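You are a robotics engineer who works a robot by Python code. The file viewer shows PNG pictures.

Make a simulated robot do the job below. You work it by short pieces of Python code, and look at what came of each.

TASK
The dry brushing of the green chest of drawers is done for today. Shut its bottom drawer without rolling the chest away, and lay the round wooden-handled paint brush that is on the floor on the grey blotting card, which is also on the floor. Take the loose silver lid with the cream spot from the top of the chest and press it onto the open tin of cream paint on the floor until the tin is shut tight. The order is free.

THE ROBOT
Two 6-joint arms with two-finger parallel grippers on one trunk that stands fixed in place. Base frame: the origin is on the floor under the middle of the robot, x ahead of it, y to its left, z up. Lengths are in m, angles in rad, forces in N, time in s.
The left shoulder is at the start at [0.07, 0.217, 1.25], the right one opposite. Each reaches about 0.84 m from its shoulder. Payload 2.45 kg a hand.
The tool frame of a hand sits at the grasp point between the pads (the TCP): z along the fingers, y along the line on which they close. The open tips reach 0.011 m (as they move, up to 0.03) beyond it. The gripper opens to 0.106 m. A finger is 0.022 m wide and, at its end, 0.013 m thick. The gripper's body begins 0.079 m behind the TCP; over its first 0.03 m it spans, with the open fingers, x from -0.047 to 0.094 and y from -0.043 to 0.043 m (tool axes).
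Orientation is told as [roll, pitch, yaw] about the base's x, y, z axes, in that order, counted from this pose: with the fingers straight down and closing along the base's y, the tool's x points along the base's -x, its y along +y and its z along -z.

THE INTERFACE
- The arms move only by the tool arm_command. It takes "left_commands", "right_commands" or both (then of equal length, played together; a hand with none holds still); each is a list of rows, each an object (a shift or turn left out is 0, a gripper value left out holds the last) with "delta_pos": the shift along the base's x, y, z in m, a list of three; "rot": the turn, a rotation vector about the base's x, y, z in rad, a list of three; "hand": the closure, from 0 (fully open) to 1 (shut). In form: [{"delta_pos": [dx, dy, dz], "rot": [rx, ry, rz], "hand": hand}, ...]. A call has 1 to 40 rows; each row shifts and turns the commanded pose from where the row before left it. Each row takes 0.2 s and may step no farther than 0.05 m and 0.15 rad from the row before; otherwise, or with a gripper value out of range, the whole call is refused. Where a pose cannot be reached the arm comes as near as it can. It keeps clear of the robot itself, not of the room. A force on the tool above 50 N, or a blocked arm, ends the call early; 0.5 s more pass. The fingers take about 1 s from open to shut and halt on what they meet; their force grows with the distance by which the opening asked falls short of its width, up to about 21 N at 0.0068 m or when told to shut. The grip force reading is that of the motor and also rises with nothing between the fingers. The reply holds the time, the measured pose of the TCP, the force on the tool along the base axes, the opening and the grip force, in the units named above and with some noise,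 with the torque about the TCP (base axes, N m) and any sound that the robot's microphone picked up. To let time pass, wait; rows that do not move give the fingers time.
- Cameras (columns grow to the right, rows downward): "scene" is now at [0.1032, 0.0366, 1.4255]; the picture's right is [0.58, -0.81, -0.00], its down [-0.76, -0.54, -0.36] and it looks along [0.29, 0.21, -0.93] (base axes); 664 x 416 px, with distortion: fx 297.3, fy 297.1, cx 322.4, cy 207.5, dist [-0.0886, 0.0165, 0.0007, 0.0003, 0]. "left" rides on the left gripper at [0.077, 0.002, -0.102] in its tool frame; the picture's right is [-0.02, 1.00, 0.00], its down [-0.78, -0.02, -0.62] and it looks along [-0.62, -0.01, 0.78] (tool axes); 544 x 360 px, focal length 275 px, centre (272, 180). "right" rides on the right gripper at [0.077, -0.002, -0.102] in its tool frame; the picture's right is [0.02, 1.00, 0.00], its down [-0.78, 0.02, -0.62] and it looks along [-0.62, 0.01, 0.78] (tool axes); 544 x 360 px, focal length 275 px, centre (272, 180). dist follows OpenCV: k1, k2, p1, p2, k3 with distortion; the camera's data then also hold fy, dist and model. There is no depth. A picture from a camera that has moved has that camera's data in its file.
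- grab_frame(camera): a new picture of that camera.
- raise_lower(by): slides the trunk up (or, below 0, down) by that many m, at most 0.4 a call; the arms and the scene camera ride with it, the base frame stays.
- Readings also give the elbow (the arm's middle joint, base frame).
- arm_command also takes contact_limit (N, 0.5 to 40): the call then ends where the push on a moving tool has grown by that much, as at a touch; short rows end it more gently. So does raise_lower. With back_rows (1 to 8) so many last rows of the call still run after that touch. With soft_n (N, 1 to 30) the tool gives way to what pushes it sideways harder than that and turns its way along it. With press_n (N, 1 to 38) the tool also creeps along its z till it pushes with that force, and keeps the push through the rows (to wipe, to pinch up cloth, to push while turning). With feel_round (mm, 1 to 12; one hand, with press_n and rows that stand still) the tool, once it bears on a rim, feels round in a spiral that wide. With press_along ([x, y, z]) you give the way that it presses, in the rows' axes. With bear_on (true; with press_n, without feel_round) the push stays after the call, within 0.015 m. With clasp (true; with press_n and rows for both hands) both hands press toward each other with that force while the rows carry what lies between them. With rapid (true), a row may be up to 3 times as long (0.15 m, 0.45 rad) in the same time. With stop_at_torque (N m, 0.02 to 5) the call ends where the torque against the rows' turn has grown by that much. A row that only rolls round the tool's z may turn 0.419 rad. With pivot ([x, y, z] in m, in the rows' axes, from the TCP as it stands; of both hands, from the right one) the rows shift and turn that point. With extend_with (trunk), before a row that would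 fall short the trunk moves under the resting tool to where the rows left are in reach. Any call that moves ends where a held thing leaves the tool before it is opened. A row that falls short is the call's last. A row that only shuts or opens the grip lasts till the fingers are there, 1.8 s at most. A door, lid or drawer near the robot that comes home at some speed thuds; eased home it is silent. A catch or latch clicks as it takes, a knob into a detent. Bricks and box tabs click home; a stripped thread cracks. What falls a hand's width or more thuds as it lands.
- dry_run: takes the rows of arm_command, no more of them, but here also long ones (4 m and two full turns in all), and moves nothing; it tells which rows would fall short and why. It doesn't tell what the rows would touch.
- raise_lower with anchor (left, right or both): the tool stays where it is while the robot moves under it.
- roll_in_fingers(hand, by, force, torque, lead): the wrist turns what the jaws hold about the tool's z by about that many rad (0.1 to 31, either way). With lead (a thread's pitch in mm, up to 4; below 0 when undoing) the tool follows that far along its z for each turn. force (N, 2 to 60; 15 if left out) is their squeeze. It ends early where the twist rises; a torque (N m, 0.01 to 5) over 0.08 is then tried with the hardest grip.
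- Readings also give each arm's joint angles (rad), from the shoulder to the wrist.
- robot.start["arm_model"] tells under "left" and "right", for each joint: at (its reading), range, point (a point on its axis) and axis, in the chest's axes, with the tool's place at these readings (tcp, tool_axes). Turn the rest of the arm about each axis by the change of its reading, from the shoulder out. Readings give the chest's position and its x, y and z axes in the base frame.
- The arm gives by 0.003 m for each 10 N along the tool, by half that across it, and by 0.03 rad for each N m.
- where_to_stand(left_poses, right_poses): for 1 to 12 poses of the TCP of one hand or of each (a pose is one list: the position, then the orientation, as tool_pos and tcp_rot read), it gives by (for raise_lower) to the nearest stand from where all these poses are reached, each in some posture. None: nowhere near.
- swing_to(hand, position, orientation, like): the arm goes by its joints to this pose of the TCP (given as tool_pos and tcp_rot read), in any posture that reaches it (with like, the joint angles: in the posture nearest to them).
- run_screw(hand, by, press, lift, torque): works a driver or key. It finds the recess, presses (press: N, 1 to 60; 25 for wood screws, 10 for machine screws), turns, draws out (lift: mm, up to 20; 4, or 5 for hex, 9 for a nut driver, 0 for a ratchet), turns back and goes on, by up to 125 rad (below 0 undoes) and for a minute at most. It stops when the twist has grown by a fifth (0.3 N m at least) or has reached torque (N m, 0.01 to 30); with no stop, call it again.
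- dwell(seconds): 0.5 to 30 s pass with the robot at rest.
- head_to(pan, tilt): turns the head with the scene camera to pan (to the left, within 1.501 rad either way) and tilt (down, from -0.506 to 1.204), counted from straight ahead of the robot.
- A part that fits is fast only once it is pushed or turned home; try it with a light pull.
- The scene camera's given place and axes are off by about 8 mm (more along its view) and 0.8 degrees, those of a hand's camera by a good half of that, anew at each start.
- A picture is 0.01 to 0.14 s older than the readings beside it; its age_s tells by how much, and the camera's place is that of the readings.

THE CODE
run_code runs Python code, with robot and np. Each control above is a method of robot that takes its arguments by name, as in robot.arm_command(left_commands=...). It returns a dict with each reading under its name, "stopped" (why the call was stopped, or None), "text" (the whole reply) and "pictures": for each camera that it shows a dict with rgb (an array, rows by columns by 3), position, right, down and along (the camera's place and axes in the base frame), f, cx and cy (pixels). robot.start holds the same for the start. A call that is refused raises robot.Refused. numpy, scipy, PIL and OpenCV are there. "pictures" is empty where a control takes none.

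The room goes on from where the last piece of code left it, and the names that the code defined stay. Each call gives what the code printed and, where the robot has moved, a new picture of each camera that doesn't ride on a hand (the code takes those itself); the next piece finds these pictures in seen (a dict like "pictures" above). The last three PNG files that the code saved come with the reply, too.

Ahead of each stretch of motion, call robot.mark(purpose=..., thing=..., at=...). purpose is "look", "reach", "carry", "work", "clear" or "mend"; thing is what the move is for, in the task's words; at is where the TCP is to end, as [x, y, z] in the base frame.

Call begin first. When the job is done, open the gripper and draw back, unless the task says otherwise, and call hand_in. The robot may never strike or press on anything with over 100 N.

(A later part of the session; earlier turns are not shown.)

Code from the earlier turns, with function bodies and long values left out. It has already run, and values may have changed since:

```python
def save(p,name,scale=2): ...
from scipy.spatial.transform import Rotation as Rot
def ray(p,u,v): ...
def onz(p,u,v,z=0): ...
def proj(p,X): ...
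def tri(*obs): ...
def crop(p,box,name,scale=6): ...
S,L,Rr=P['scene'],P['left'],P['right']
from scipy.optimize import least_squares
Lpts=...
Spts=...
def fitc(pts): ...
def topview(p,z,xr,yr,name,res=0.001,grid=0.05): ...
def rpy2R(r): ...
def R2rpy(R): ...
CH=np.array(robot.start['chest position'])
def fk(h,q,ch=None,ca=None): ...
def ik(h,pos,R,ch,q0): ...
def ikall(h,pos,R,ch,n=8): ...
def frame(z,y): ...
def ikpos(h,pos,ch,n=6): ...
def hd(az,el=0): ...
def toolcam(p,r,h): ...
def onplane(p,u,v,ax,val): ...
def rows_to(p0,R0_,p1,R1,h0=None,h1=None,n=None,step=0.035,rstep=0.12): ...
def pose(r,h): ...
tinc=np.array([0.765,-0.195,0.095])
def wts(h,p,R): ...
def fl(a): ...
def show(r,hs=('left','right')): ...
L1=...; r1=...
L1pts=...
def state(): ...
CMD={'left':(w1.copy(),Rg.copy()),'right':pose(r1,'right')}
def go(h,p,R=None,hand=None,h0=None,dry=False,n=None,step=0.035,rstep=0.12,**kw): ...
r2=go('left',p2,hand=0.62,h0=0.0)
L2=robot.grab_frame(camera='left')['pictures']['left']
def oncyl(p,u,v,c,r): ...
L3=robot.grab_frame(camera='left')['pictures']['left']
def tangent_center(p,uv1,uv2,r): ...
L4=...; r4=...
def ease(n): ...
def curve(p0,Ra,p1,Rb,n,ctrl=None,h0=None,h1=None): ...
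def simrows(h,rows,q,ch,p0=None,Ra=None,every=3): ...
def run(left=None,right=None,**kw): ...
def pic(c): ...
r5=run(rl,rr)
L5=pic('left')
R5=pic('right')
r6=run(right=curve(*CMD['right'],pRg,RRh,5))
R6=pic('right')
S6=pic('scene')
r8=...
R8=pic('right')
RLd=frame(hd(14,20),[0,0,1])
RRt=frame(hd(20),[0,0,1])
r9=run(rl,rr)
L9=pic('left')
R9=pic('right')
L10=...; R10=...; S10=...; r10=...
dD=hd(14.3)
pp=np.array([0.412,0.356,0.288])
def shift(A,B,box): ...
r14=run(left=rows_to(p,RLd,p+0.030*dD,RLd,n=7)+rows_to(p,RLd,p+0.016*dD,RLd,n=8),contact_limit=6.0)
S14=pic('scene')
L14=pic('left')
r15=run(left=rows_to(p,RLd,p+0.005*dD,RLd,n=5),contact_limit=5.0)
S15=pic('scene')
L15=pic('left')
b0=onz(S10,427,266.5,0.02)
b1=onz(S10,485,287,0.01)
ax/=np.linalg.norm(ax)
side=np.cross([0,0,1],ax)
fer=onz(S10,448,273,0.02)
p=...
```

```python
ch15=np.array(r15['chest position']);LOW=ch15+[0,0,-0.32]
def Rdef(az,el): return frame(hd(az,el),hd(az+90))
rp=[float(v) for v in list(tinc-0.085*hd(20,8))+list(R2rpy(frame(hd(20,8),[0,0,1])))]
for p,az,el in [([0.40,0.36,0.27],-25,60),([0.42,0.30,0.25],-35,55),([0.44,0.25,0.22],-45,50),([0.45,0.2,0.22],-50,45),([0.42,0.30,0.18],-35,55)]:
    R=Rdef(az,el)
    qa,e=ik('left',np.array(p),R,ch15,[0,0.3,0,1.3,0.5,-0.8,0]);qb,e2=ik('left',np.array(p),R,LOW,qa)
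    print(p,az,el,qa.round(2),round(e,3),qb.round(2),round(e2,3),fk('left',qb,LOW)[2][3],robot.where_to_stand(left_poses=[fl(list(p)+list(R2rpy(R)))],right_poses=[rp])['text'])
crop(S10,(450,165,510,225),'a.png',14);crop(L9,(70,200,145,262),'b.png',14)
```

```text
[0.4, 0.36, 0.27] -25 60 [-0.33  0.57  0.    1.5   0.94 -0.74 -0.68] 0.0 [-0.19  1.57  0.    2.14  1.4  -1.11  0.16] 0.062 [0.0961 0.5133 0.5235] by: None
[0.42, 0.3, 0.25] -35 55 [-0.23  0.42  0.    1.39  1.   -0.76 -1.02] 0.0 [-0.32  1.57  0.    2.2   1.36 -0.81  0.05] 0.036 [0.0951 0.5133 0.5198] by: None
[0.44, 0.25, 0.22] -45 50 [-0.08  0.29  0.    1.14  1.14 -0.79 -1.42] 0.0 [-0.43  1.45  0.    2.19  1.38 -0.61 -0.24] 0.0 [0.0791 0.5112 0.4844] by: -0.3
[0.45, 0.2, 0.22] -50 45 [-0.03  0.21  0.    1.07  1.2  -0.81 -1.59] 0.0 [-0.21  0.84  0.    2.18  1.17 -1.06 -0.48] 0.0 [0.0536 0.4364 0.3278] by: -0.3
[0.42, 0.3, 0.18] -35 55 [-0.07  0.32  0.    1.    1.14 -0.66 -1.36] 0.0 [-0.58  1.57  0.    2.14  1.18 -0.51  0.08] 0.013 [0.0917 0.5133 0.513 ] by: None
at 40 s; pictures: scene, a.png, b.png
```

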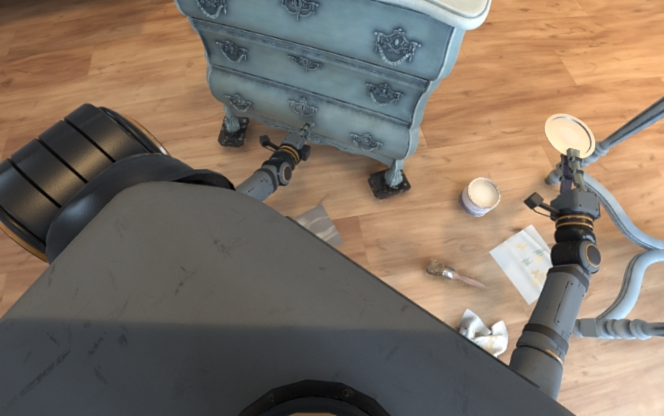

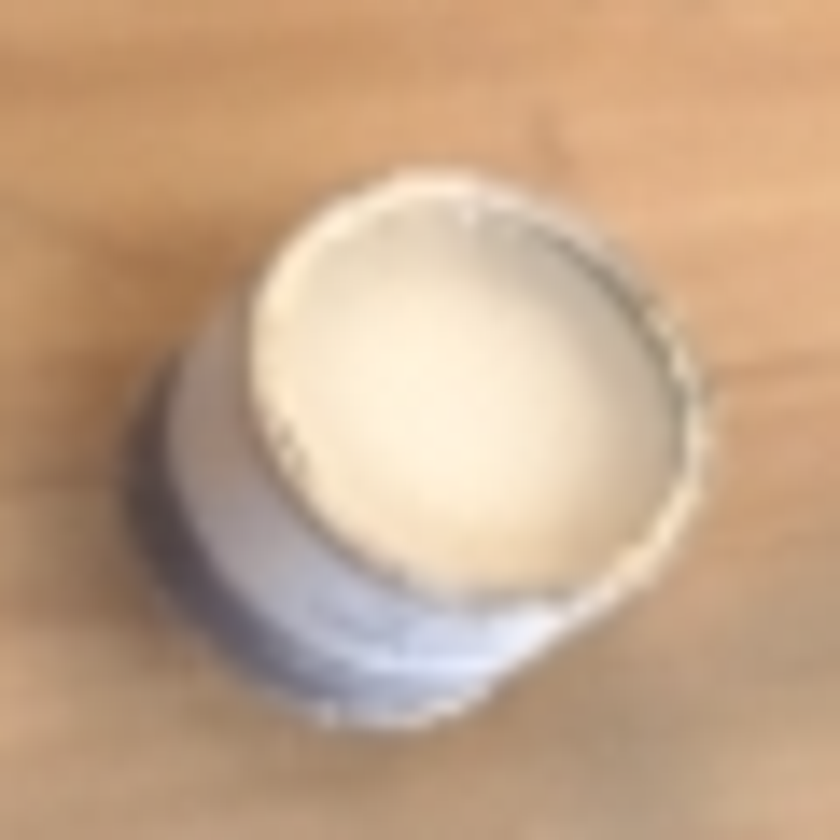

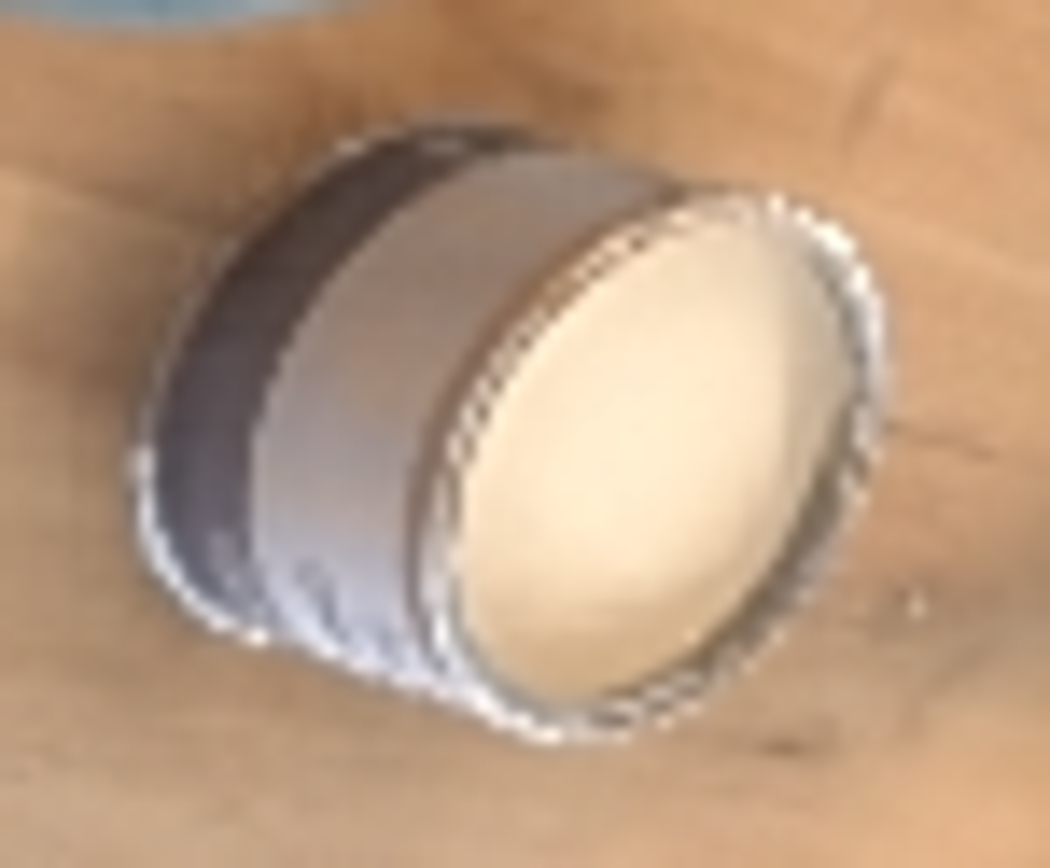

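```python
tS=np.array([(245,340),(275,250),(350,188),(430,168),(520,185),(620,250),(690,340),(714,430),(690,520),(620,590),(500,605),(400,575),(320,510),(265,430)])/14+[450,165]-.5
bS=np.array([(120,480),(160,600),(250,690),(380,730),(470,705)])/14+[450,165]-.5
tL=np.array([(415,600),(435,450),(510,320),(620,220),(740,185),(840,225),(890,340),(870,480),(790,620),(680,712),(560,745),(460,705)])/14+[70,200]-.5
bL=np.array([(440,112),(330,150),(225,255),(155,370),(128,480),(160,585),(240,640)])/14+[70,200]-.5
for z in [0.07,0.075,0.08,0.085,0.09]:
    print(z,fitc(np.array([onz(S10,u,v,z) for u,v in tS])),fitc(np.array([onz(L9,u,v,z) for u,v in tL])))
print('base',fitc(np.array([onz(S10,u,v,0) for u,v in bS])),fitc(np.array([onz(L9,u,v,0) for u,v in bL])))
pPark=np.array([0.45,0.2,0.22]);RPark=Rdef(-50,45)
CMD['left']=(pose(r15,'left')[0],RLd)
pb=CMD['left'][0]-0.05*dD+[0,-0.015,0]
qb,e=ik('left',pb,RLd,ch15,r15['left_joint angles']);qP,e2=ik('left',pPark,RPark,ch15,[-0.03,0.21,0,1.07,1.2,-0.81,-1.59])
for s in np.linspace(0,1,8):
    T,R,pts=fk('left',qb+(qP-qb)*s,ch15)
    c=[T+R@np.array(v) for v in [(0,0.07,0.03),(0,-0.07,0.03),(0.11,0,-0.1)]]
    print(round(s,2),T,'gap',min((np.array([0.542,0.389,0])-x)@dD for x in c).round(3))
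print(robot.where_to_stand(left_poses=[fl(list(pPark)+list(R2rpy(RPark)))],right_poses=[rp,fl([0.664,-0.235,0.2]+list(R2rpy(RRt)))])['text'])
```

```text
0.07 (array([ 0.7884, -0.1904]), np.float64(0.061783069089023396), np.float64(0.0005073660812402789)) (array([ 0.7883, -0.213 ]), np.float64(0.06467713590864654), np.float64(0.00020893987148913734))
0.075 (array([ 0.7848, -0.1892]), np.float64(0.06145990207841472), np.float64(0.0005047122153482557)) (array([ 0.7844, -0.2089]), np.float64(0.06419868394897407), np.float64(0.00020739422959324265))
0.08 (array([ 0.7812, -0.188 ]), np.float64(0.06113673506779472), np.float64(0.0005020583494562263)) (array([ 0.7806, -0.2047]), np.float64(0.06372023198929724), np.float64(0.00020584858769730574))
0.085 (array([ 0.7776, -0.1869]), np.float64(0.06081356805718203), np.float64(0.000499404483564164)) (array([ 0.7767, -0.2006]), np.float64(0.0632417800296196), np.float64(0.00020430294580141514))
0.09 (array([ 0.774 , -0.1857]), np.float64(0.060490401046578254), np.float64(0.000496750617672124)) (array([ 0.7728, -0.1965]), np.float64(0.06276332806995051), np.float64(0.00020275730390550387))
base (array([ 0.7785, -0.1905]), np.float64(0.06101995816827711), np.float64(0.00048373896784522643)) (array([ 0.7812, -0.2067]), np.float64(0.06361393770371399), np.float64(0.001071629855571664))
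0.0 [0.4659 0.3552 0.2849] gap 0.03
0.14 [0.4701 0.3398 0.2605] gap 0.023
0.29 [0.4717 0.3209 0.2404] gap 0.02
0.43 [0.4709 0.2992 0.225 ] gap 0.022
0.57 [0.4681 0.2753 0.2151] gap 0.027
0.71 [0.4635 0.2502 0.2109] gap 0.036
0.86 [0.4574 0.2248 0.2125] gap 0.048
1.0 [0.45 0.2  0.22] gap 0.064
by: -0.3
at 40 s; pictures: scene
```

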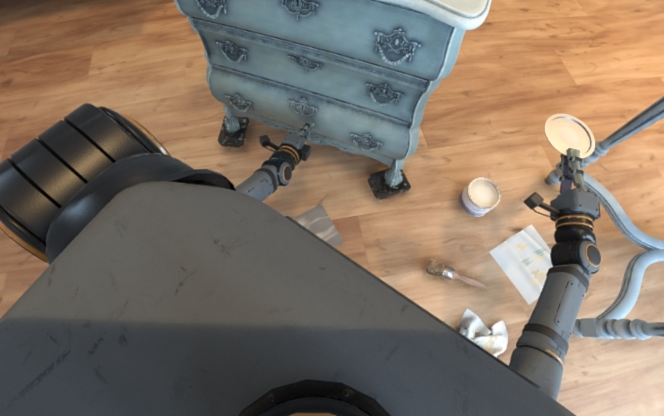

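```python
pPark=np.array([0.44,0.195,0.22])
pb=CMD['left'][0]-0.072*dD+[0,-0.025,0]
qP,e2=ik('left',pPark,RPark,ch15,qP)
print(robot.where_to_stand(left_poses=[fl(list(pPark)+list(R2rpy(RPark)))],right_poses=[rp])['text'])
robot.mark(purpose='clear',thing='bottom drawer',at=fl(pPark))
r=run(left=curve(*CMD['left'],pb,RLd,6,ctrl=CMD['left'][0]-0.05*dD)[:1]+[dict(d,hand=max(0,0.8-0.2*i)) for i,d in enumerate(curve(*CMD['left'],pb,RLd,6,ctrl=CMD['left'][0]-0.05*dD)[1:])])
r16=robot.swing_to(hand='left',position=fl(pPark),orientation=fl(R2rpy(RPark)),like=fl(qP));show(r16);CMD['left']=(pPark,RPark)
L16=pic('left');S16=pic('scene');save(L16,'a.png')
if r16['stopped'] is None:
    robot.mark(purpose='carry',thing='silver lid',at=[0.695,-0.228,0.09])
    r17=robot.raise_lower(by=-0.32,anchor='left');show(r17);print(r17['chest position'],r17['trunk travel left (down, up)'])
    for h in CMD: CMD[h]=(pose(r17,h)[0],CMD[h][1])
    L17=pic('left');R17=pic('right');S17=pic('scene');save(L17,'left.png');save(R17,'right.png')
```

```text
by: -0.3
t 42.6 stopped None
left [0.4464, 0.3398, 0.286] [1.225, 0.0, -1.321] F [-0.6, 0.1, 0.2] T [-0.04, 0.02, 0.0] w 0.1058 0.2 q [-0.349, 0.182, 0.0, 1.321, 0.86, 0.302, -2.138]
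{"left joints allow a turn about the tool's z of": [0.873, -5.061]}
t 44.6 stopped None
left [0.4407, 0.1941, 0.2207] [-0.002, -0.786, -0.868] F [0.6, -0.8, 0.0] T [-0.01, -0.02, -0.02] w 0.1058 0.0 q [-0.082, 0.209, 0.0, 1.131, 1.185, -0.805, -1.567]
right [0.6644, -0.2347, 0.5003] [1.568, 0.004, -1.222] F [-0.1, -0.6, 0.3] T [-0.03, 0.04, 0.02] w 0.0062 20.8 q [0.152, 0.225, 0.0, 1.299, 2.054, -0.426, -0.281]
t 50.0 stopped None
left [0.4402, 0.1938, 0.2205] [-0.002, -0.786, -0.87] F [0.0, -0.4, -0.2] T [0.0, 0.03, 0.03] w 0.1058 0.0 q [-0.269, 0.885, 0.0, 2.231, 1.166, -1.007, -0.435]
right [0.6641, -0.2348, 0.1798] [1.568, 0.004, -1.222] F [0.4, -1.1, -0.6] T [0.01, 0.01, 0.01] w 0.0062 20.5 q [0.154, 0.225, 0.0, 1.295, 2.054, -0.426, -0.281]
[0.0011, 0.001, 0.529] [-0.003, 0.937]
at 50 s; pictures: scene, a.png, left.png, right.png
```

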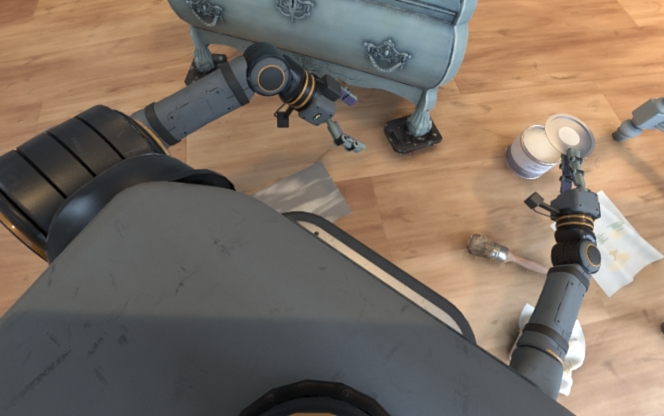

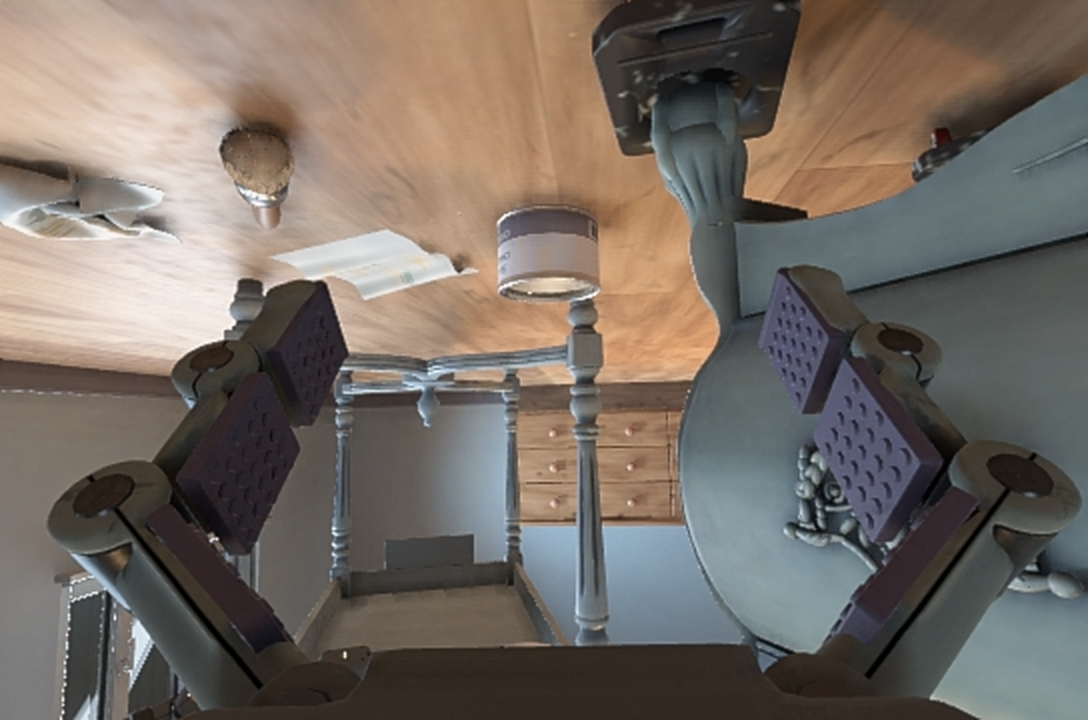

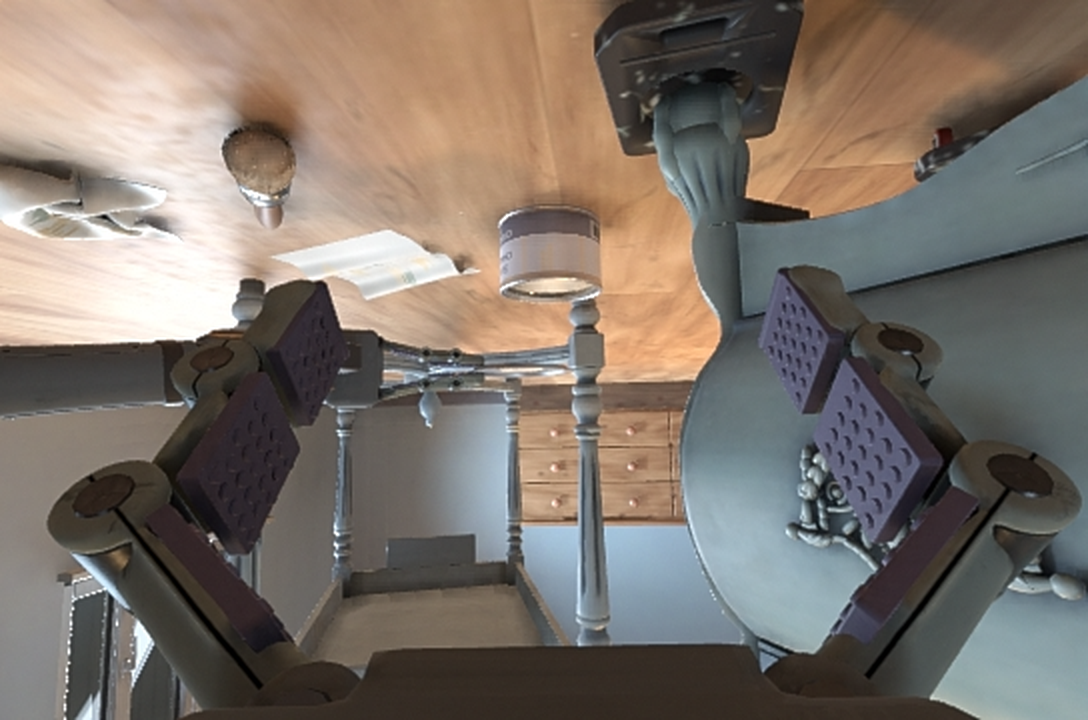

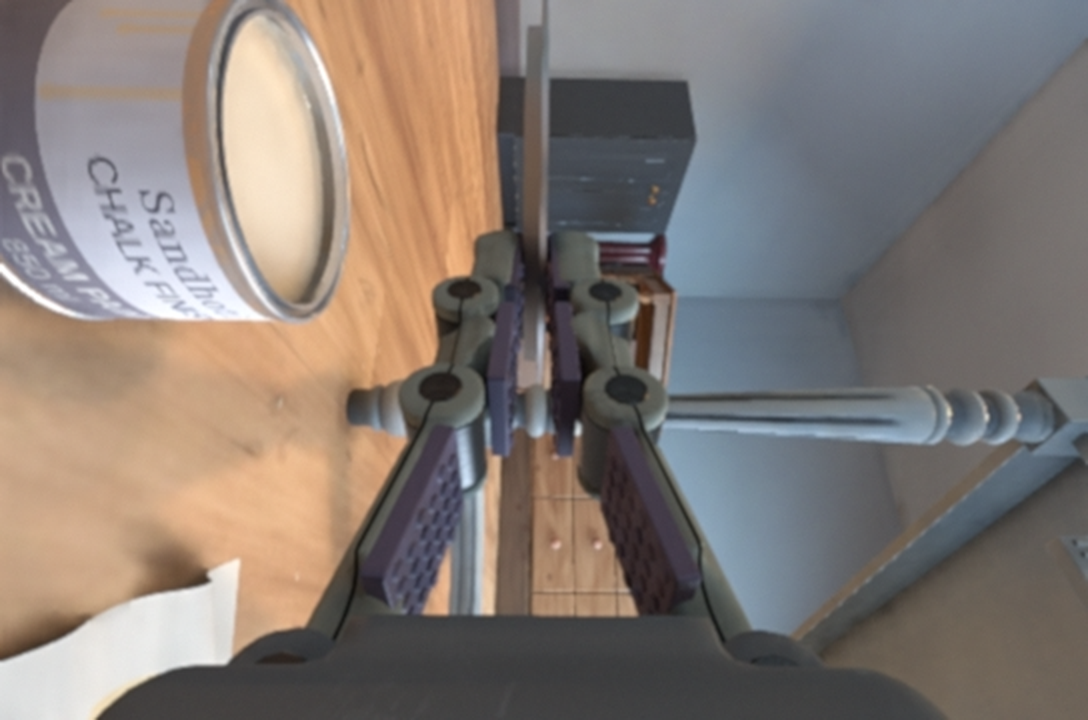

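```python
def avg(c,n=6):
    ps=[pic(c) for _ in range(n)];p=dict(ps[0]);p['rgb']=np.mean([q['rgb'].astype(float) for q in ps],0).round().astype(np.uint8)
    for k in ['position','right','down','along']: p[k]=np.mean([q[k] for q in ps],0)
    return p
R17=avg('right');L17=avg('left');S17=avg('scene')
crop(R17,(0,0,190,175),'a.png',6);crop(L17,(200,90,320,205),'b.png',9);crop(S17,(495,100,610,195),'c.png',10)
```

```text
at 50 s; pictures: a.png, b.png, c.png
```

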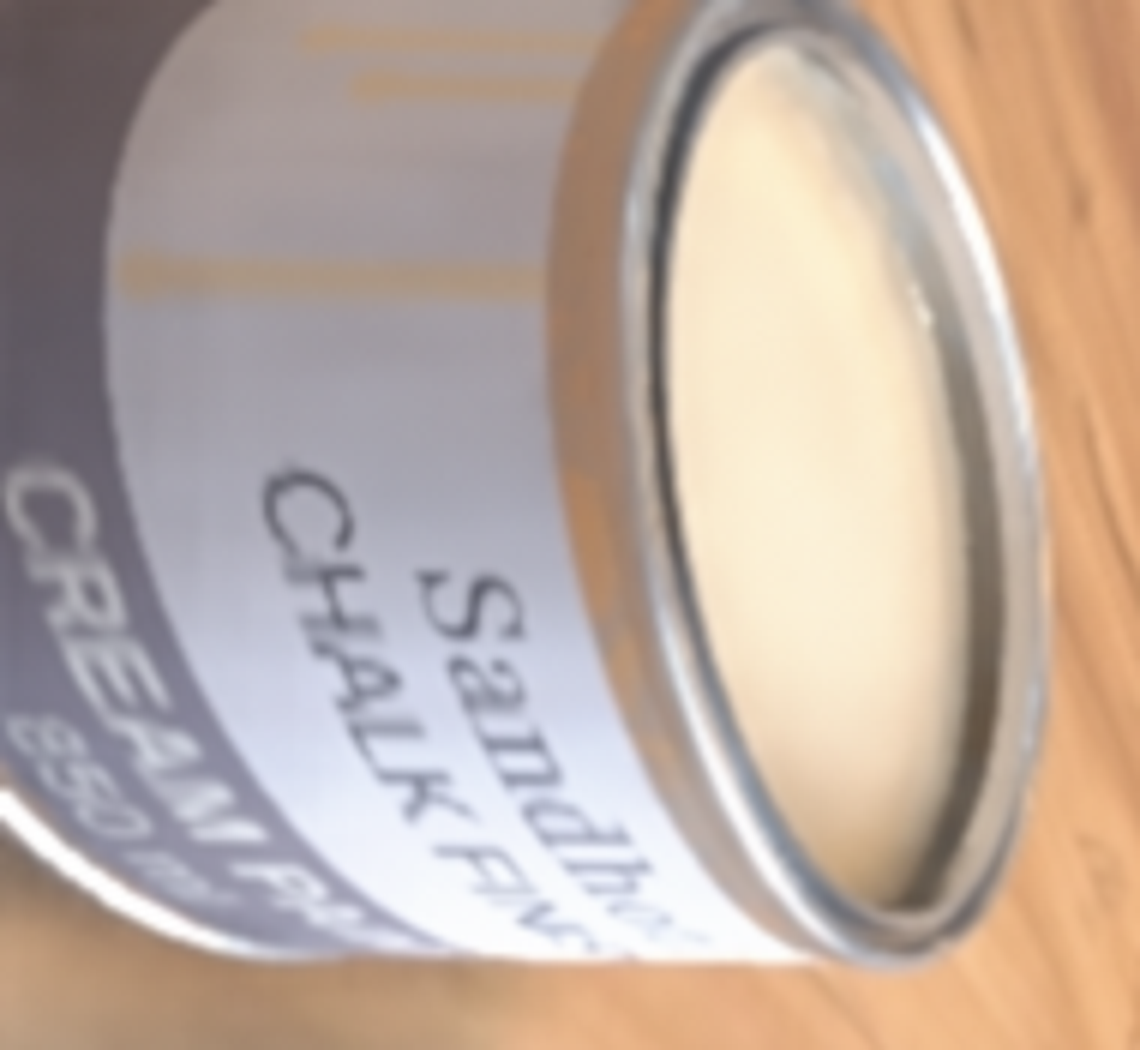

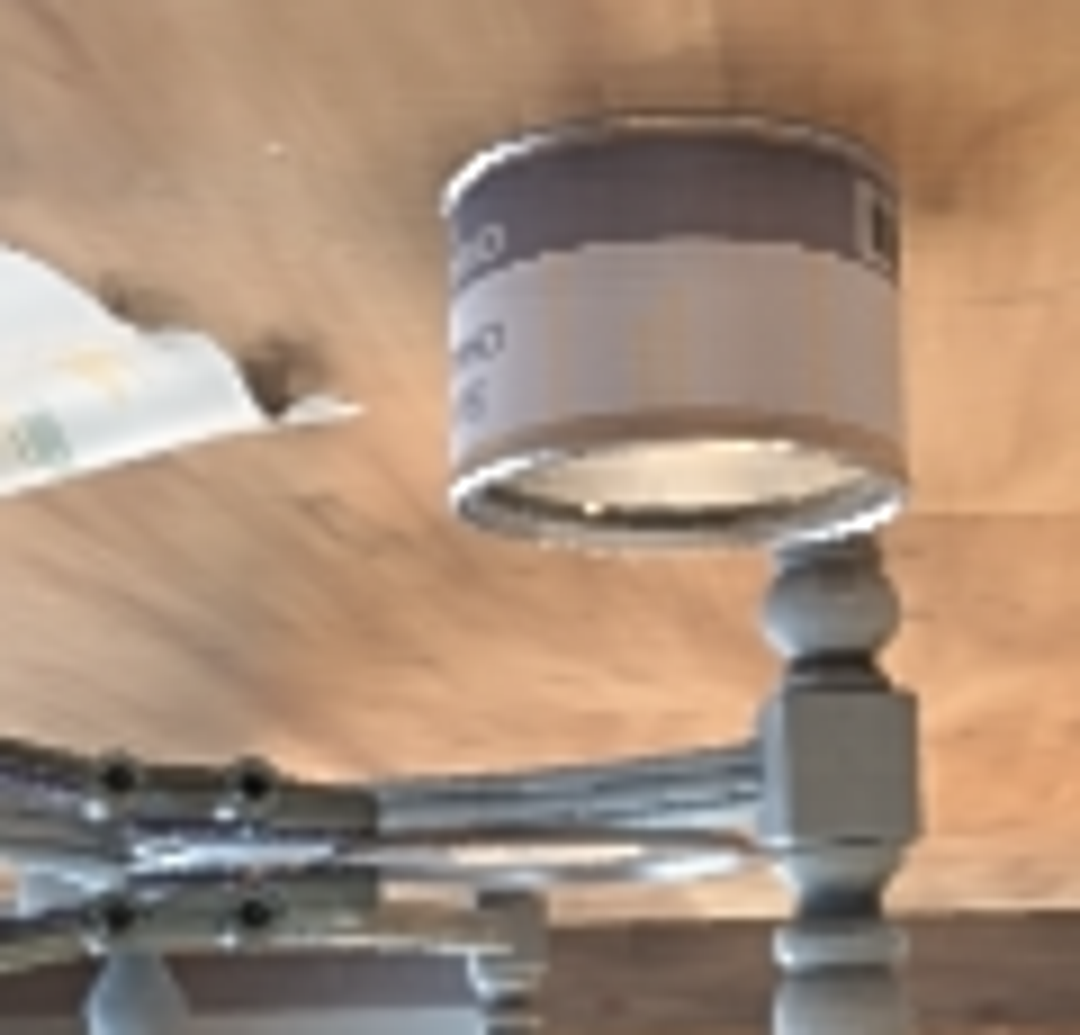

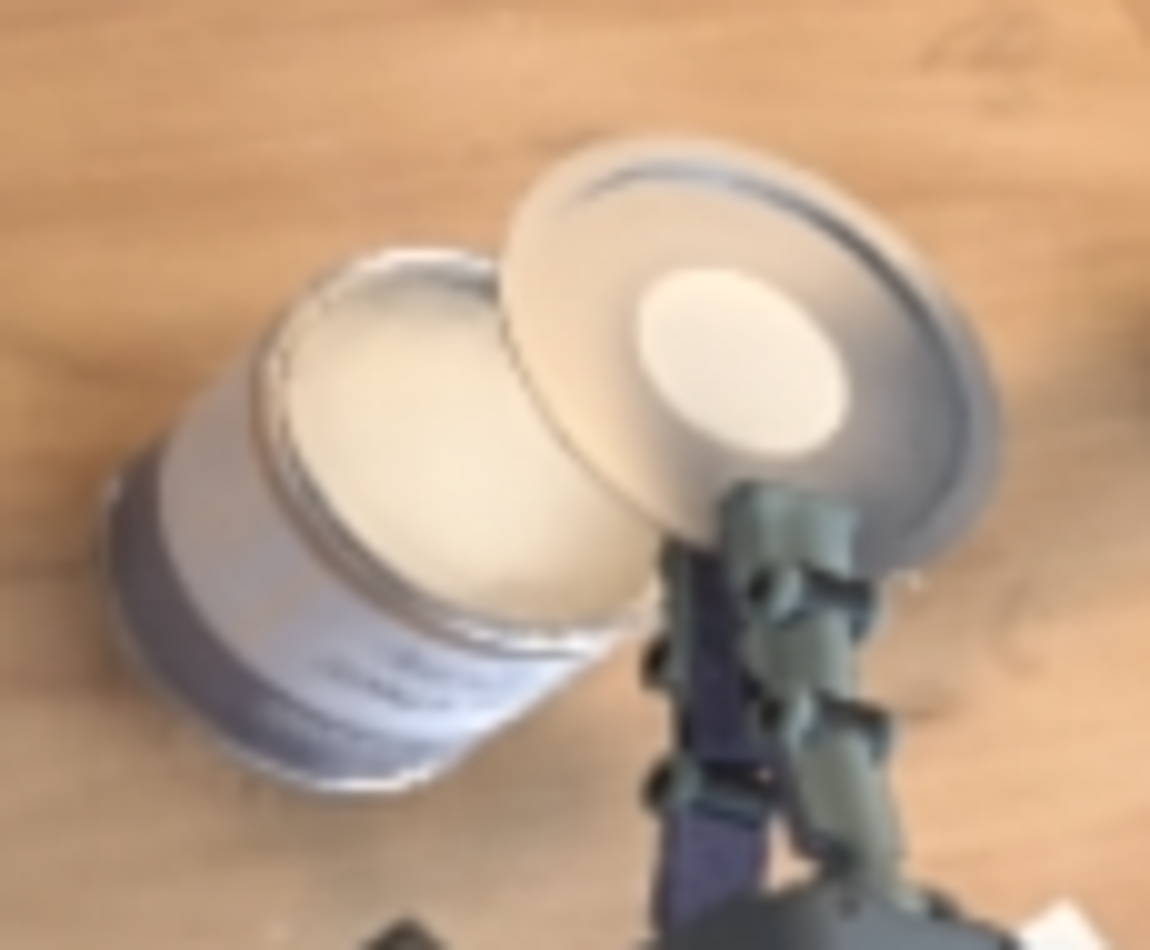

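```python
def cp(pts,sc,org): return np.array(pts,float)/sc+org-.5
tR17=cp([(665,50),(622,200),(612,350),(630,550),(680,740),(750,880),(820,950),(890,970),(960,940),(1020,830),(1050,650),(1045,470),(1010,290),(950,130),(880,20)],6,[0,0])
iR17=cp([(780,38),(715,80),(675,200),(666,350),(685,550),(730,720),(800,860),(880,912),(940,890),(985,780),(1005,620),(995,430),(960,270),(900,130),(835,55)],6,[0,0])
bR17=cp([(0,825),(100,905),(200,950),(290,964)],6,[0,0])
tL17=cp([(447,497),(480,532),(570,550),(680,555),(780,550),(860,533),(910,490)],9,[200,90])
bL17=cp([(440,205),(470,160),(550,122),(670,108),(780,113),(860,142),(900,185)],9,[200,90])
tS17=cp([(480,255),(410,248),(340,268),(285,325),(265,400),(295,490),(370,585),(460,640),(560,658),(630,630)],10,[495,100])
bS17=cp([(110,480),(98,560),(135,660),(220,750),(310,792),(390,793)],10,[495,100])
lS17=cp([(500,290),(520,210),(590,152),(680,138),(780,160),(880,225),(965,320),(1005,430),(985,515),(930,570),(640,515),(560,435),(520,365)],10,[495,100])
lS6=cp([(160,330),(200,230),(280,175),(360,160),(460,185),(560,255),(620,340),(631,410),(600,490),(380,565),(290,530),(230,480)],9,[400,105])
fin={'left':np.array([(479,301),(623,297),(458,402),(651,398),(210,360),(901,342),(101,496),(1022,476)])/2-.5,
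     'right':np.array([(463,288),(604,291),(440,385),(626,390),(193,333),(866,346),(81,463),(969,475)])/2-.5}
def meancam(lst):
    q=dict(lst[0])
    for k in ['position','right','down','along']: q[k]=np.mean([a[k] for a in lst],0)
    return q
TC={'left':meancam([toolcam(a,b,'left') for a,b in [(L,robot.start),(L1,r1),(L2,r2),(L4,r4),(L5,r5),(L9,r9),(L10,r10),(L17,r17),(L16,r16)]]),
    'right':meancam([toolcam(a,b,'right') for a,b in [(Rr,robot.start),(R5,r5),(R6,r6),(R8,r8),(R9,r9),(R10,r10),(R17,r17)]])}
def corr(p,d):
    M=np.c_[p['right'],p['down'],p['along']];q=dict(p);q['position']=p['position']+M@d[:3];M2=M@Rot.from_rotvec(d[3:]).as_matrix()
    q['right'],q['down'],q['along']=M2.T;return q
TH=np.linspace(0,2*np.pi,361)
def circ(c,r,R=None):
    a=np.c_[r*np.cos(TH),r*np.sin(TH),0*TH];return np.array(c)+(a if R is None else a@R.T)
def cres(p,pts,c,r,R=None):
    uv=proj(p,circ(c,r,R));out=[]
    for q in pts:
        i=np.argmin(((uv[:-1]-q)**2).sum(1));t=uv[i+1]-uv[i-1 if i else -2];t/=np.linalg.norm(t);w=q-uv[i];out.append(t[0]*w[1]-t[1]*w[0])
    return np.array(out)
def ext(p,c,r,ax): uv=proj(p,circ(c,r))[:,ax];return np.array([uv.min(),uv.max()])
T17,Rq17=pose(r17,'right');T8,Rq8=pose(r8,'right')
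def res(x):
    dS,dL,dR=x[:6],x[6:12],x[12:18];tc=x[18:21];tr,ti,lr,pr_=x[21:25];lc=x[25:28];lo=np.array([x[28],0.003,x[29]]);F=x[30:42].reshape(4,3)
    cS=lambda p:corr(p,dS);cL=lambda p:corr(p,dL);cR=lambda p:corr(p,dR);tb=np.r_[tc[:2],0.001];tt=tc-[0,0,0.001]
    o=[dS/[.005,.005,.008,.01,.01,.01],dL/[.003,.003,.005,.006,.006,.006],dR/[.003,.003,.005,.006,.006,.006]]
    for p,a,b in [(cS(S10),tS,bS),(cL(L9),tL,bL),(cR(R17),tR17,bR17),(cL(L17),tL17,bL17),(cS(S17),tS17,bS17)]: o+=[cres(p,a,tt,tr),cres(p,b,tb,tr)]
    o.append(cres(cR(R17),iR17,tc,ti)*0.5)
    for p,a in [(cL(L),Lpts),(cS(S),Spts),(cL(L1),L1pts)]: o.append(cres(p,a,lc,lr))
    o.append(ext(cL(L2),lc,pr_,1)-[0.5,135]);o.append(ext(cL(L3),lc,pr_,1)-[14.5,179.5])
    o.append([(oncyl(cL(L2),215+356/6-.5,74.5,lc,lr)[0][2]-lc[2])/0.001])
    l17=T17+Rq17@lo
    o+=[cres(cS(S17),lS17,l17,lr),cres(cS(S6),lS6,T8+Rq8@lo,lr),ext(cR(R17),l17,pr_,1)-[12.5,180],[ext(cR(R17),l17,lr,1)[1]-190.5],[ext(cL(L17),l17,lr,0)[1]-(200+765/9-.5)]]
    FP=np.array([[f[0],s*f[1],f[2]] for f in F for s in (-1,1)])
    o+=[(proj(cL(TC['left']),FP)-fin['left']).ravel(),(proj(cR(TC['right']),FP)-fin['right']).ravel(),[(F[0,0]-F[2,0])/0.0003,(F[1,0]-F[3,0])/0.0003,(F[2,1]-F[0,1]-0.0499)/0.0005,(F[3,1]-F[1,1]-0.0499)/0.0005]]
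    return np.concatenate([np.ravel(a) for a in o])
x0=np.r_[np.zeros(18),0.78,-0.197,0.081,0.062,0.053,0.059,0.052,0.563,0.32,0.744,0,0.0755,[0.012,0.015,0.0,0.02,0.018,-0.035,0.012,0.065,-0.02,0.02,0.068,-0.055]]
sol=least_squares(res,x0,x_scale=0.001,loss='soft_l1');X=sol.x
sd=np.sqrt(np.diag(np.linalg.inv(sol.jac.T@sol.jac)))
print(np.sqrt(np.mean(sol.fun**2)),np.abs(sol.fun).max());print(X[:18].reshape(3,6));print(X[18:30]);print(sd[18:30]);print(X[30:].reshape(4,3))
DC={'scene':X[:6],'left':X[6:12],'right':X[12:18]}
```

```text
0.6368463480766984 2.487250774201778
[[ 0.0015 -0.0011 -0.014  -0.0097  0.0021  0.0046]
 [-0.001   0.0042 -0.0016 -0.0002 -0.      0.0059]
 [ 0.0009  0.0048 -0.0031 -0.0076  0.0057 -0.0026]]
[ 0.7744 -0.2036  0.0834  0.0624  0.0543  0.0604  0.0528  0.5643  0.3167
  0.7449 -0.0024  0.0716]
[0.0012 0.0012 0.0005 0.0005 0.0007 0.0003 0.0005 0.0013 0.0007 0.0011
 0.0012 0.0011]
[[ 0.0111  0.0155 -0.004 ]
 [ 0.011   0.0164 -0.0361]
 [ 0.0111  0.0654 -0.0224]
 [ 0.011   0.0663 -0.0545]]
at 50 s; pictures: none, as the robot has not moved
```

```python
tinc=X[18:21].copy();TR=X[21];LR=X[23];LO=np.array([X[28],0,X[29]])
cS=lambda p:corr(p,DC['scene']);cL=lambda p:corr(p,DC['left']);cR=lambda p:corr(p,DC['right'])
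print('tip',onplane(cR(TC['right']),261,116,0,0.011),onplane(cL(TC['left']),268,120,0,0.011))
crop(S17,(455,205,610,330),'a.png',7);crop(L17,(90,45,170,130),'b.png',11);crop(S16,(415,245,500,305),'c.png',12)
for az in [15,20,25]:
  for el in [0,4,7]:
    R=frame(hd(az,el),[0,0,1]);lc=tinc-0.018*hd(az)+[0,0,0.0045];p=lc-R@LO
    q,e=ik('right',p,R,r17['chest position'],r17['right_joint angles']);pts=fk('right',q,r17['chest position'])[2]
    print(az,el,p,q.round(2),'wrist',pts[5],robot.dry_run(right_commands=rows_to(*CMD['right'],p,R,n=8))['text'])
```

```text
tip [ 0.011  -0.0034  0.0242] [ 0.011  -0.0034  0.024 ]
15 0 [ 0.6873 -0.2245  0.0879] [ 0.41  0.11  0.    0.65  2.59 -0.61 -1.  ] wrist [ 0.4777 -0.2806  0.0877] right hand would fall short: row 6, 7, 8 (row 6: the arm would meet the robot's body; short by 0.01 m and 0.017 rad; no clear posture reaches the last pose from here; with extend_with the robot looks for a place from which the rows are in reach)
15 4 [ 0.6874 -0.2244  0.0929] [ 0.34  0.12  0.    0.82  2.42 -0.47 -0.81] wrist [ 0.4783 -0.2805  0.1079] right hand would fall short: row 6, 7, 8 (row 6: the arm would meet the robot's body; short by 0.004 m and 0.0 rad; no clear posture reaches the last pose from here; with extend_with the robot looks for a place from which the rows are in reach)
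15 7 [ 0.6878 -0.2243  0.0966] [ 0.31  0.12  0.    0.91  2.23 -0.39 -0.61] wrist [ 0.4797 -0.2801  0.1229] right hand would fall short: row 7, 8 (row 7: the arm would meet the robot's body; short by 0.011 m and 0.017 rad; the last pose is in reach with the trunk moved by 0.05 m; with extend_with the robot looks for a place from which the rows are in reach)
20 0 [ 0.6894 -0.232   0.0879] [ 0.49  0.15  0.    0.51  2.49 -0.73 -0.91] wrist [ 0.4855 -0.3062  0.0878] every row is in reach
20 4 [ 0.6896 -0.2319  0.0929] [ 0.4   0.16  0.    0.72  2.33 -0.59 -0.72] wrist [ 0.4862 -0.306   0.1079] every row is in reach
20 7 [ 0.6899 -0.2318  0.0966] [ 0.37  0.17  0.    0.83  2.16 -0.51 -0.54] wrist [ 0.4875 -0.3055  0.1229] every row is in reach
25 0 [ 0.6922 -0.2393  0.0879] [ 0.67  0.18  0.    0.19  2.43 -0.92 -0.93] wrist [ 0.4941 -0.3299  0.0902] every row is in reach
25 4 [ 0.6924 -0.2392  0.0929] [ 0.5   0.2   0.    0.56  2.27 -0.73 -0.69] wrist [ 0.4962 -0.3307  0.1079] every row is in reach
25 7 [ 0.6927 -0.239   0.0966] [ 0.44  0.2   0.    0.7   2.14 -0.65 -0.53] wrist [ 0.4975 -0.3301  0.1229] every row is in reach
at 50 s; pictures: scene, a.png, b.png, c.png
```

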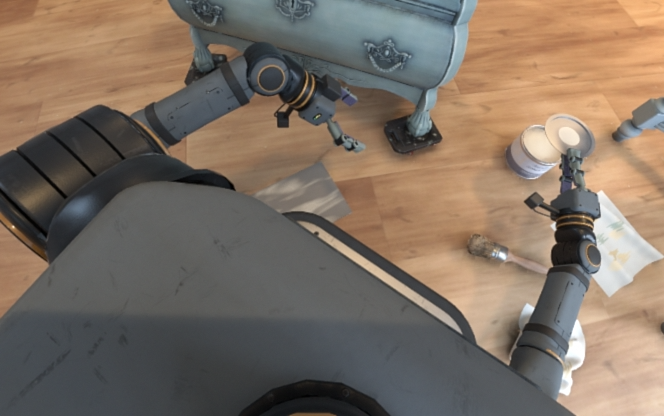

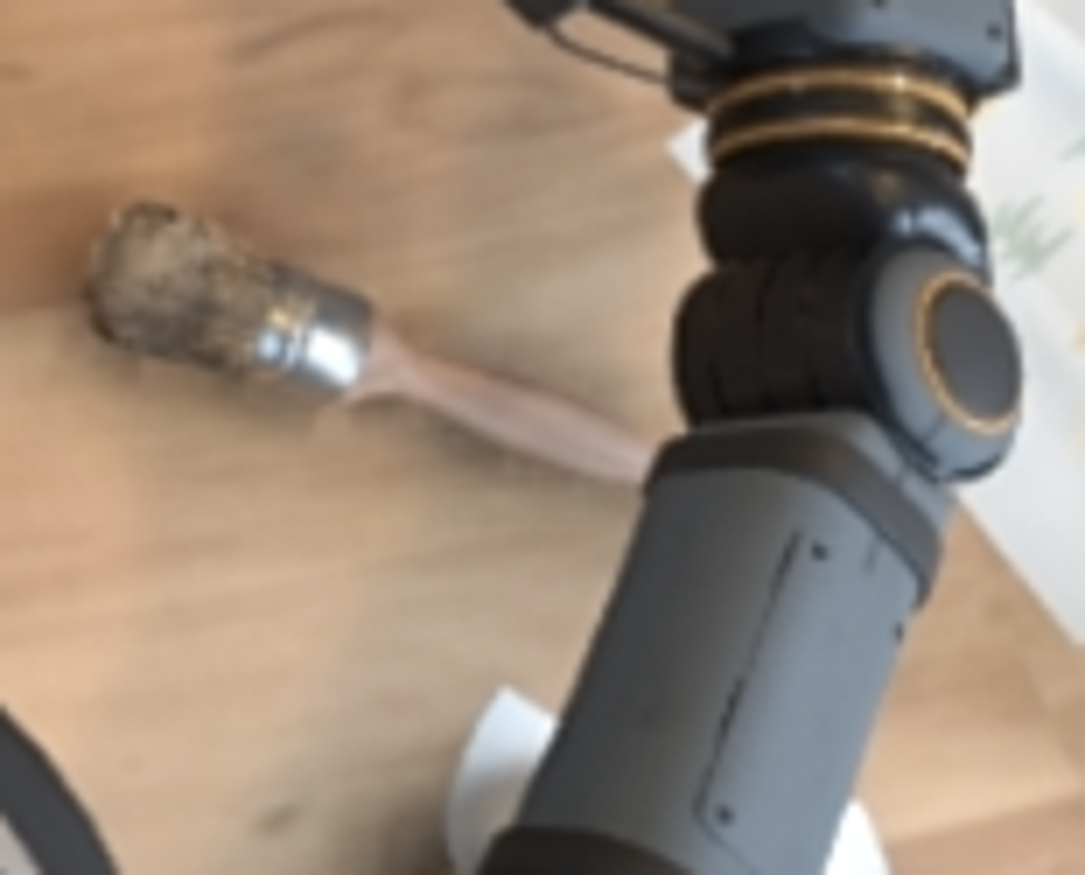

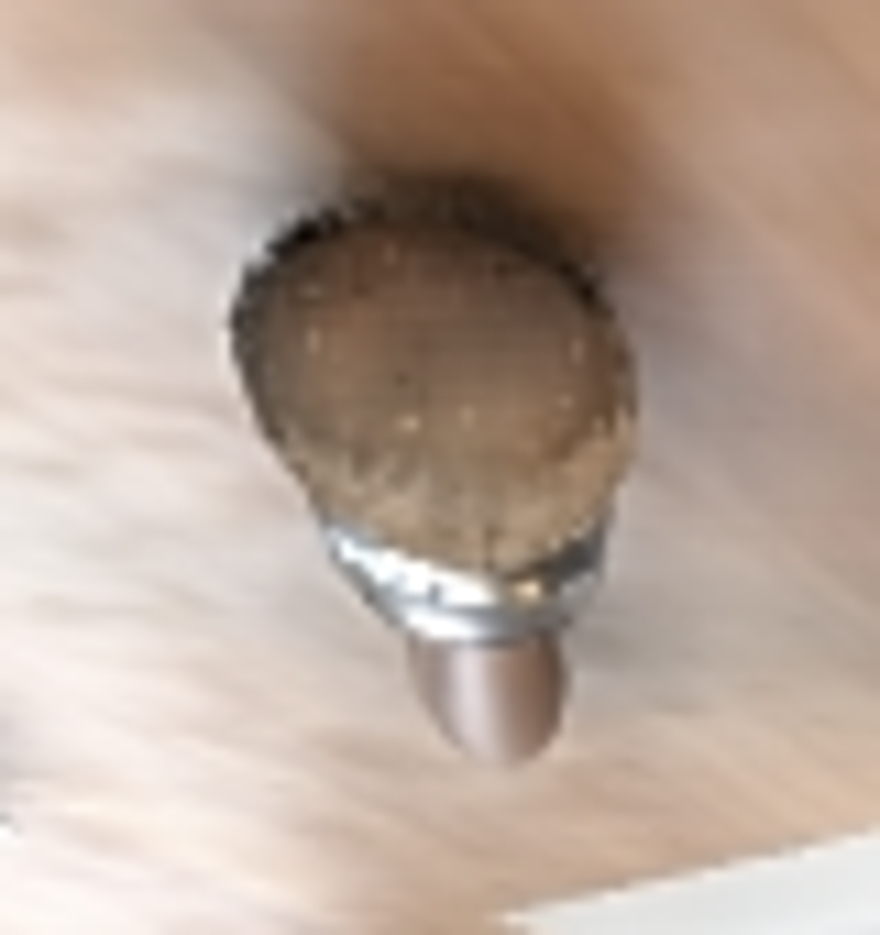

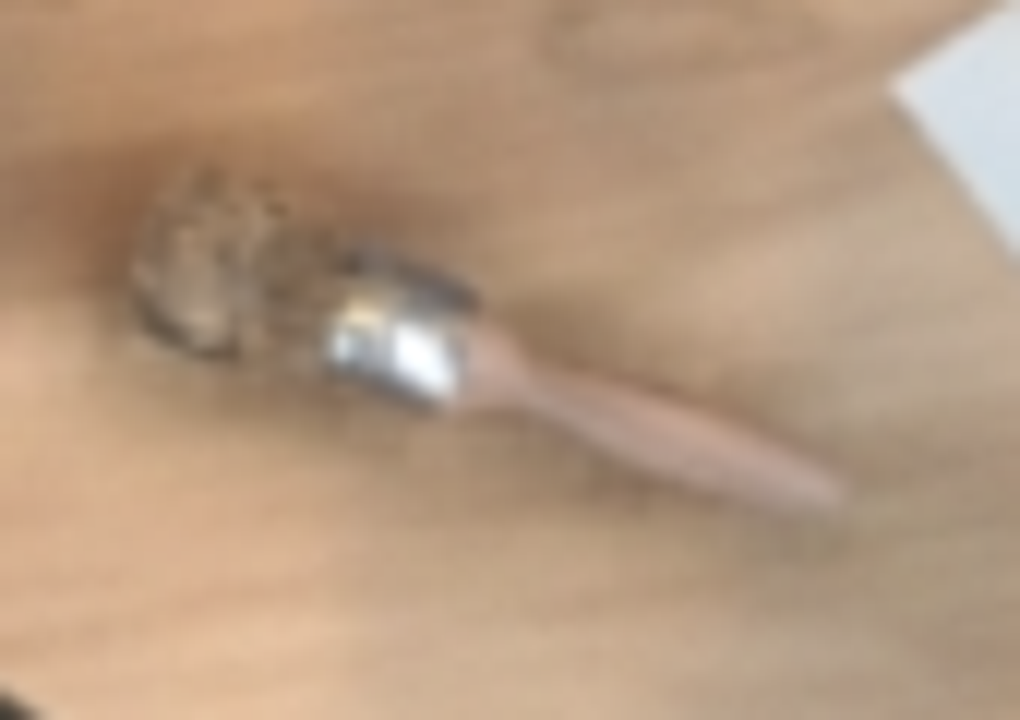

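```python
def res2(x):
    a=onplane(corr(TC['right'],x[12:18]),260.5,115.7,0,0.011)[2];b=onplane(corr(TC['left'],x[6:12]),267.5,119.7,0,0.011)[2]
    return np.r_[res(x),(a-0.029)/0.001,(b-0.029)/0.001]
sol2=least_squares(res2,X,x_scale=0.001,loss='soft_l1');X2=sol2.x
print(sol.cost,sol2.cost,sol2.fun[-2:]);print(X2[:18].reshape(3,6));print(X2[18:30]);print(X2[30:].reshape(4,3))
DC={'scene':X2[:6],'left':X2[6:12],'right':X2[12:18]};tinc=X2[18:21].copy();TR=X2[21];LR=X2[23];LO=np.array([X2[28],0,X2[29]])
bend=tri((cS(S16),*cp((850,497),12,[415,245])),(cL(L17),*cp((505,745),11,[90,45])),(cL(L9),23.5,334.5),(cL(L),35,15));print('handle end',bend)
btip=tri((cS(S17),*cp((135,268),7,[455,205])),(cL(L17),*cp((420,320),11,[90,45])),(cS(S16),*cp((185,260),12,[415,245])));print('bristle end',btip)
print(ray(cS(S17),*cp((672,350),7,[455,205]))[1]@ray(cS(S17),*cp((1020,370),7,[455,205]))[1],np.linalg.norm(fk('right',r17['right_joint angles'],r17['chest position'])[2][5]-S17['position']))
```

```text
35.71503038036463 38.4724585431607 [-0.5327 -0.9681]
[[ 0.0005 -0.0003 -0.0138 -0.009   0.0017  0.0031]
 [-0.0011  0.0023 -0.0021 -0.0023  0.0007  0.0075]
 [ 0.001   0.003  -0.0036 -0.0082  0.0051 -0.0029]]
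[ 0.7741 -0.202   0.0834  0.0622  0.0542  0.0601  0.0524  0.562   0.318
  0.7466 -0.0005  0.0715]
[[ 0.0127  0.0155 -0.0034]
 [ 0.0127  0.0163 -0.0356]
 [ 0.0127  0.0654 -0.0218]
 [ 0.0127  0.0662 -0.0539]]
handle end (array([ 0.5021, -0.3705,  0.0101]), [0.0021, 0.0006, 0.0046, 0.0033])
bristle end (array([ 0.4479, -0.1745,  0.0189]), [0.0026, 0.0022, 0.0008])
0.9941078919842938 0.7215425681256143
at 50 s; pictures: none, as the robot has not moved
```

```python
AZ=21;RT=frame(hd(AZ,4),[0,0,1])
pset=tinc-0.0205*hd(AZ)+[0,0,0.0036]-RT@LO
robot.mark(purpose='carry',thing='silver lid',at=fl(pset))
rows=curve(*CMD['right'],pset+[0,0,0.016],RT,8,ctrl=pset+[-0.003,0,0.06])
print(robot.dry_run(right_commands=rows+[{'delta_pos':[0,0,-0.018]},{'delta_pos':fl(-0.03*hd(AZ))}])['text'])
r18=run(right=rows)
R18=avg('right');L18=avg('left');S18=avg('scene')
crop(R18,(110,0,340,220),'a.png',5);crop(L18,(200,90,320,185),'b.png',9);crop(S18,(490,105,590,195),'c.png',10)
```

```text
every row is in reach
t 52.3 stopped None
right [0.6878, -0.2342, 0.1081] [1.502, 0.001, -1.2] F [-0.5, 0.1, 0.4] T [0.04, 0.02, 0.04] w 0.0062 21.0 q [0.344, 0.182, 0.0, 0.86, 2.229, -0.564, -0.583]
{"right joints allow a turn about the tool's z of": [3.491, -2.443]}
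at 52 s; pictures: scene, a.png, b.png, c.png
```

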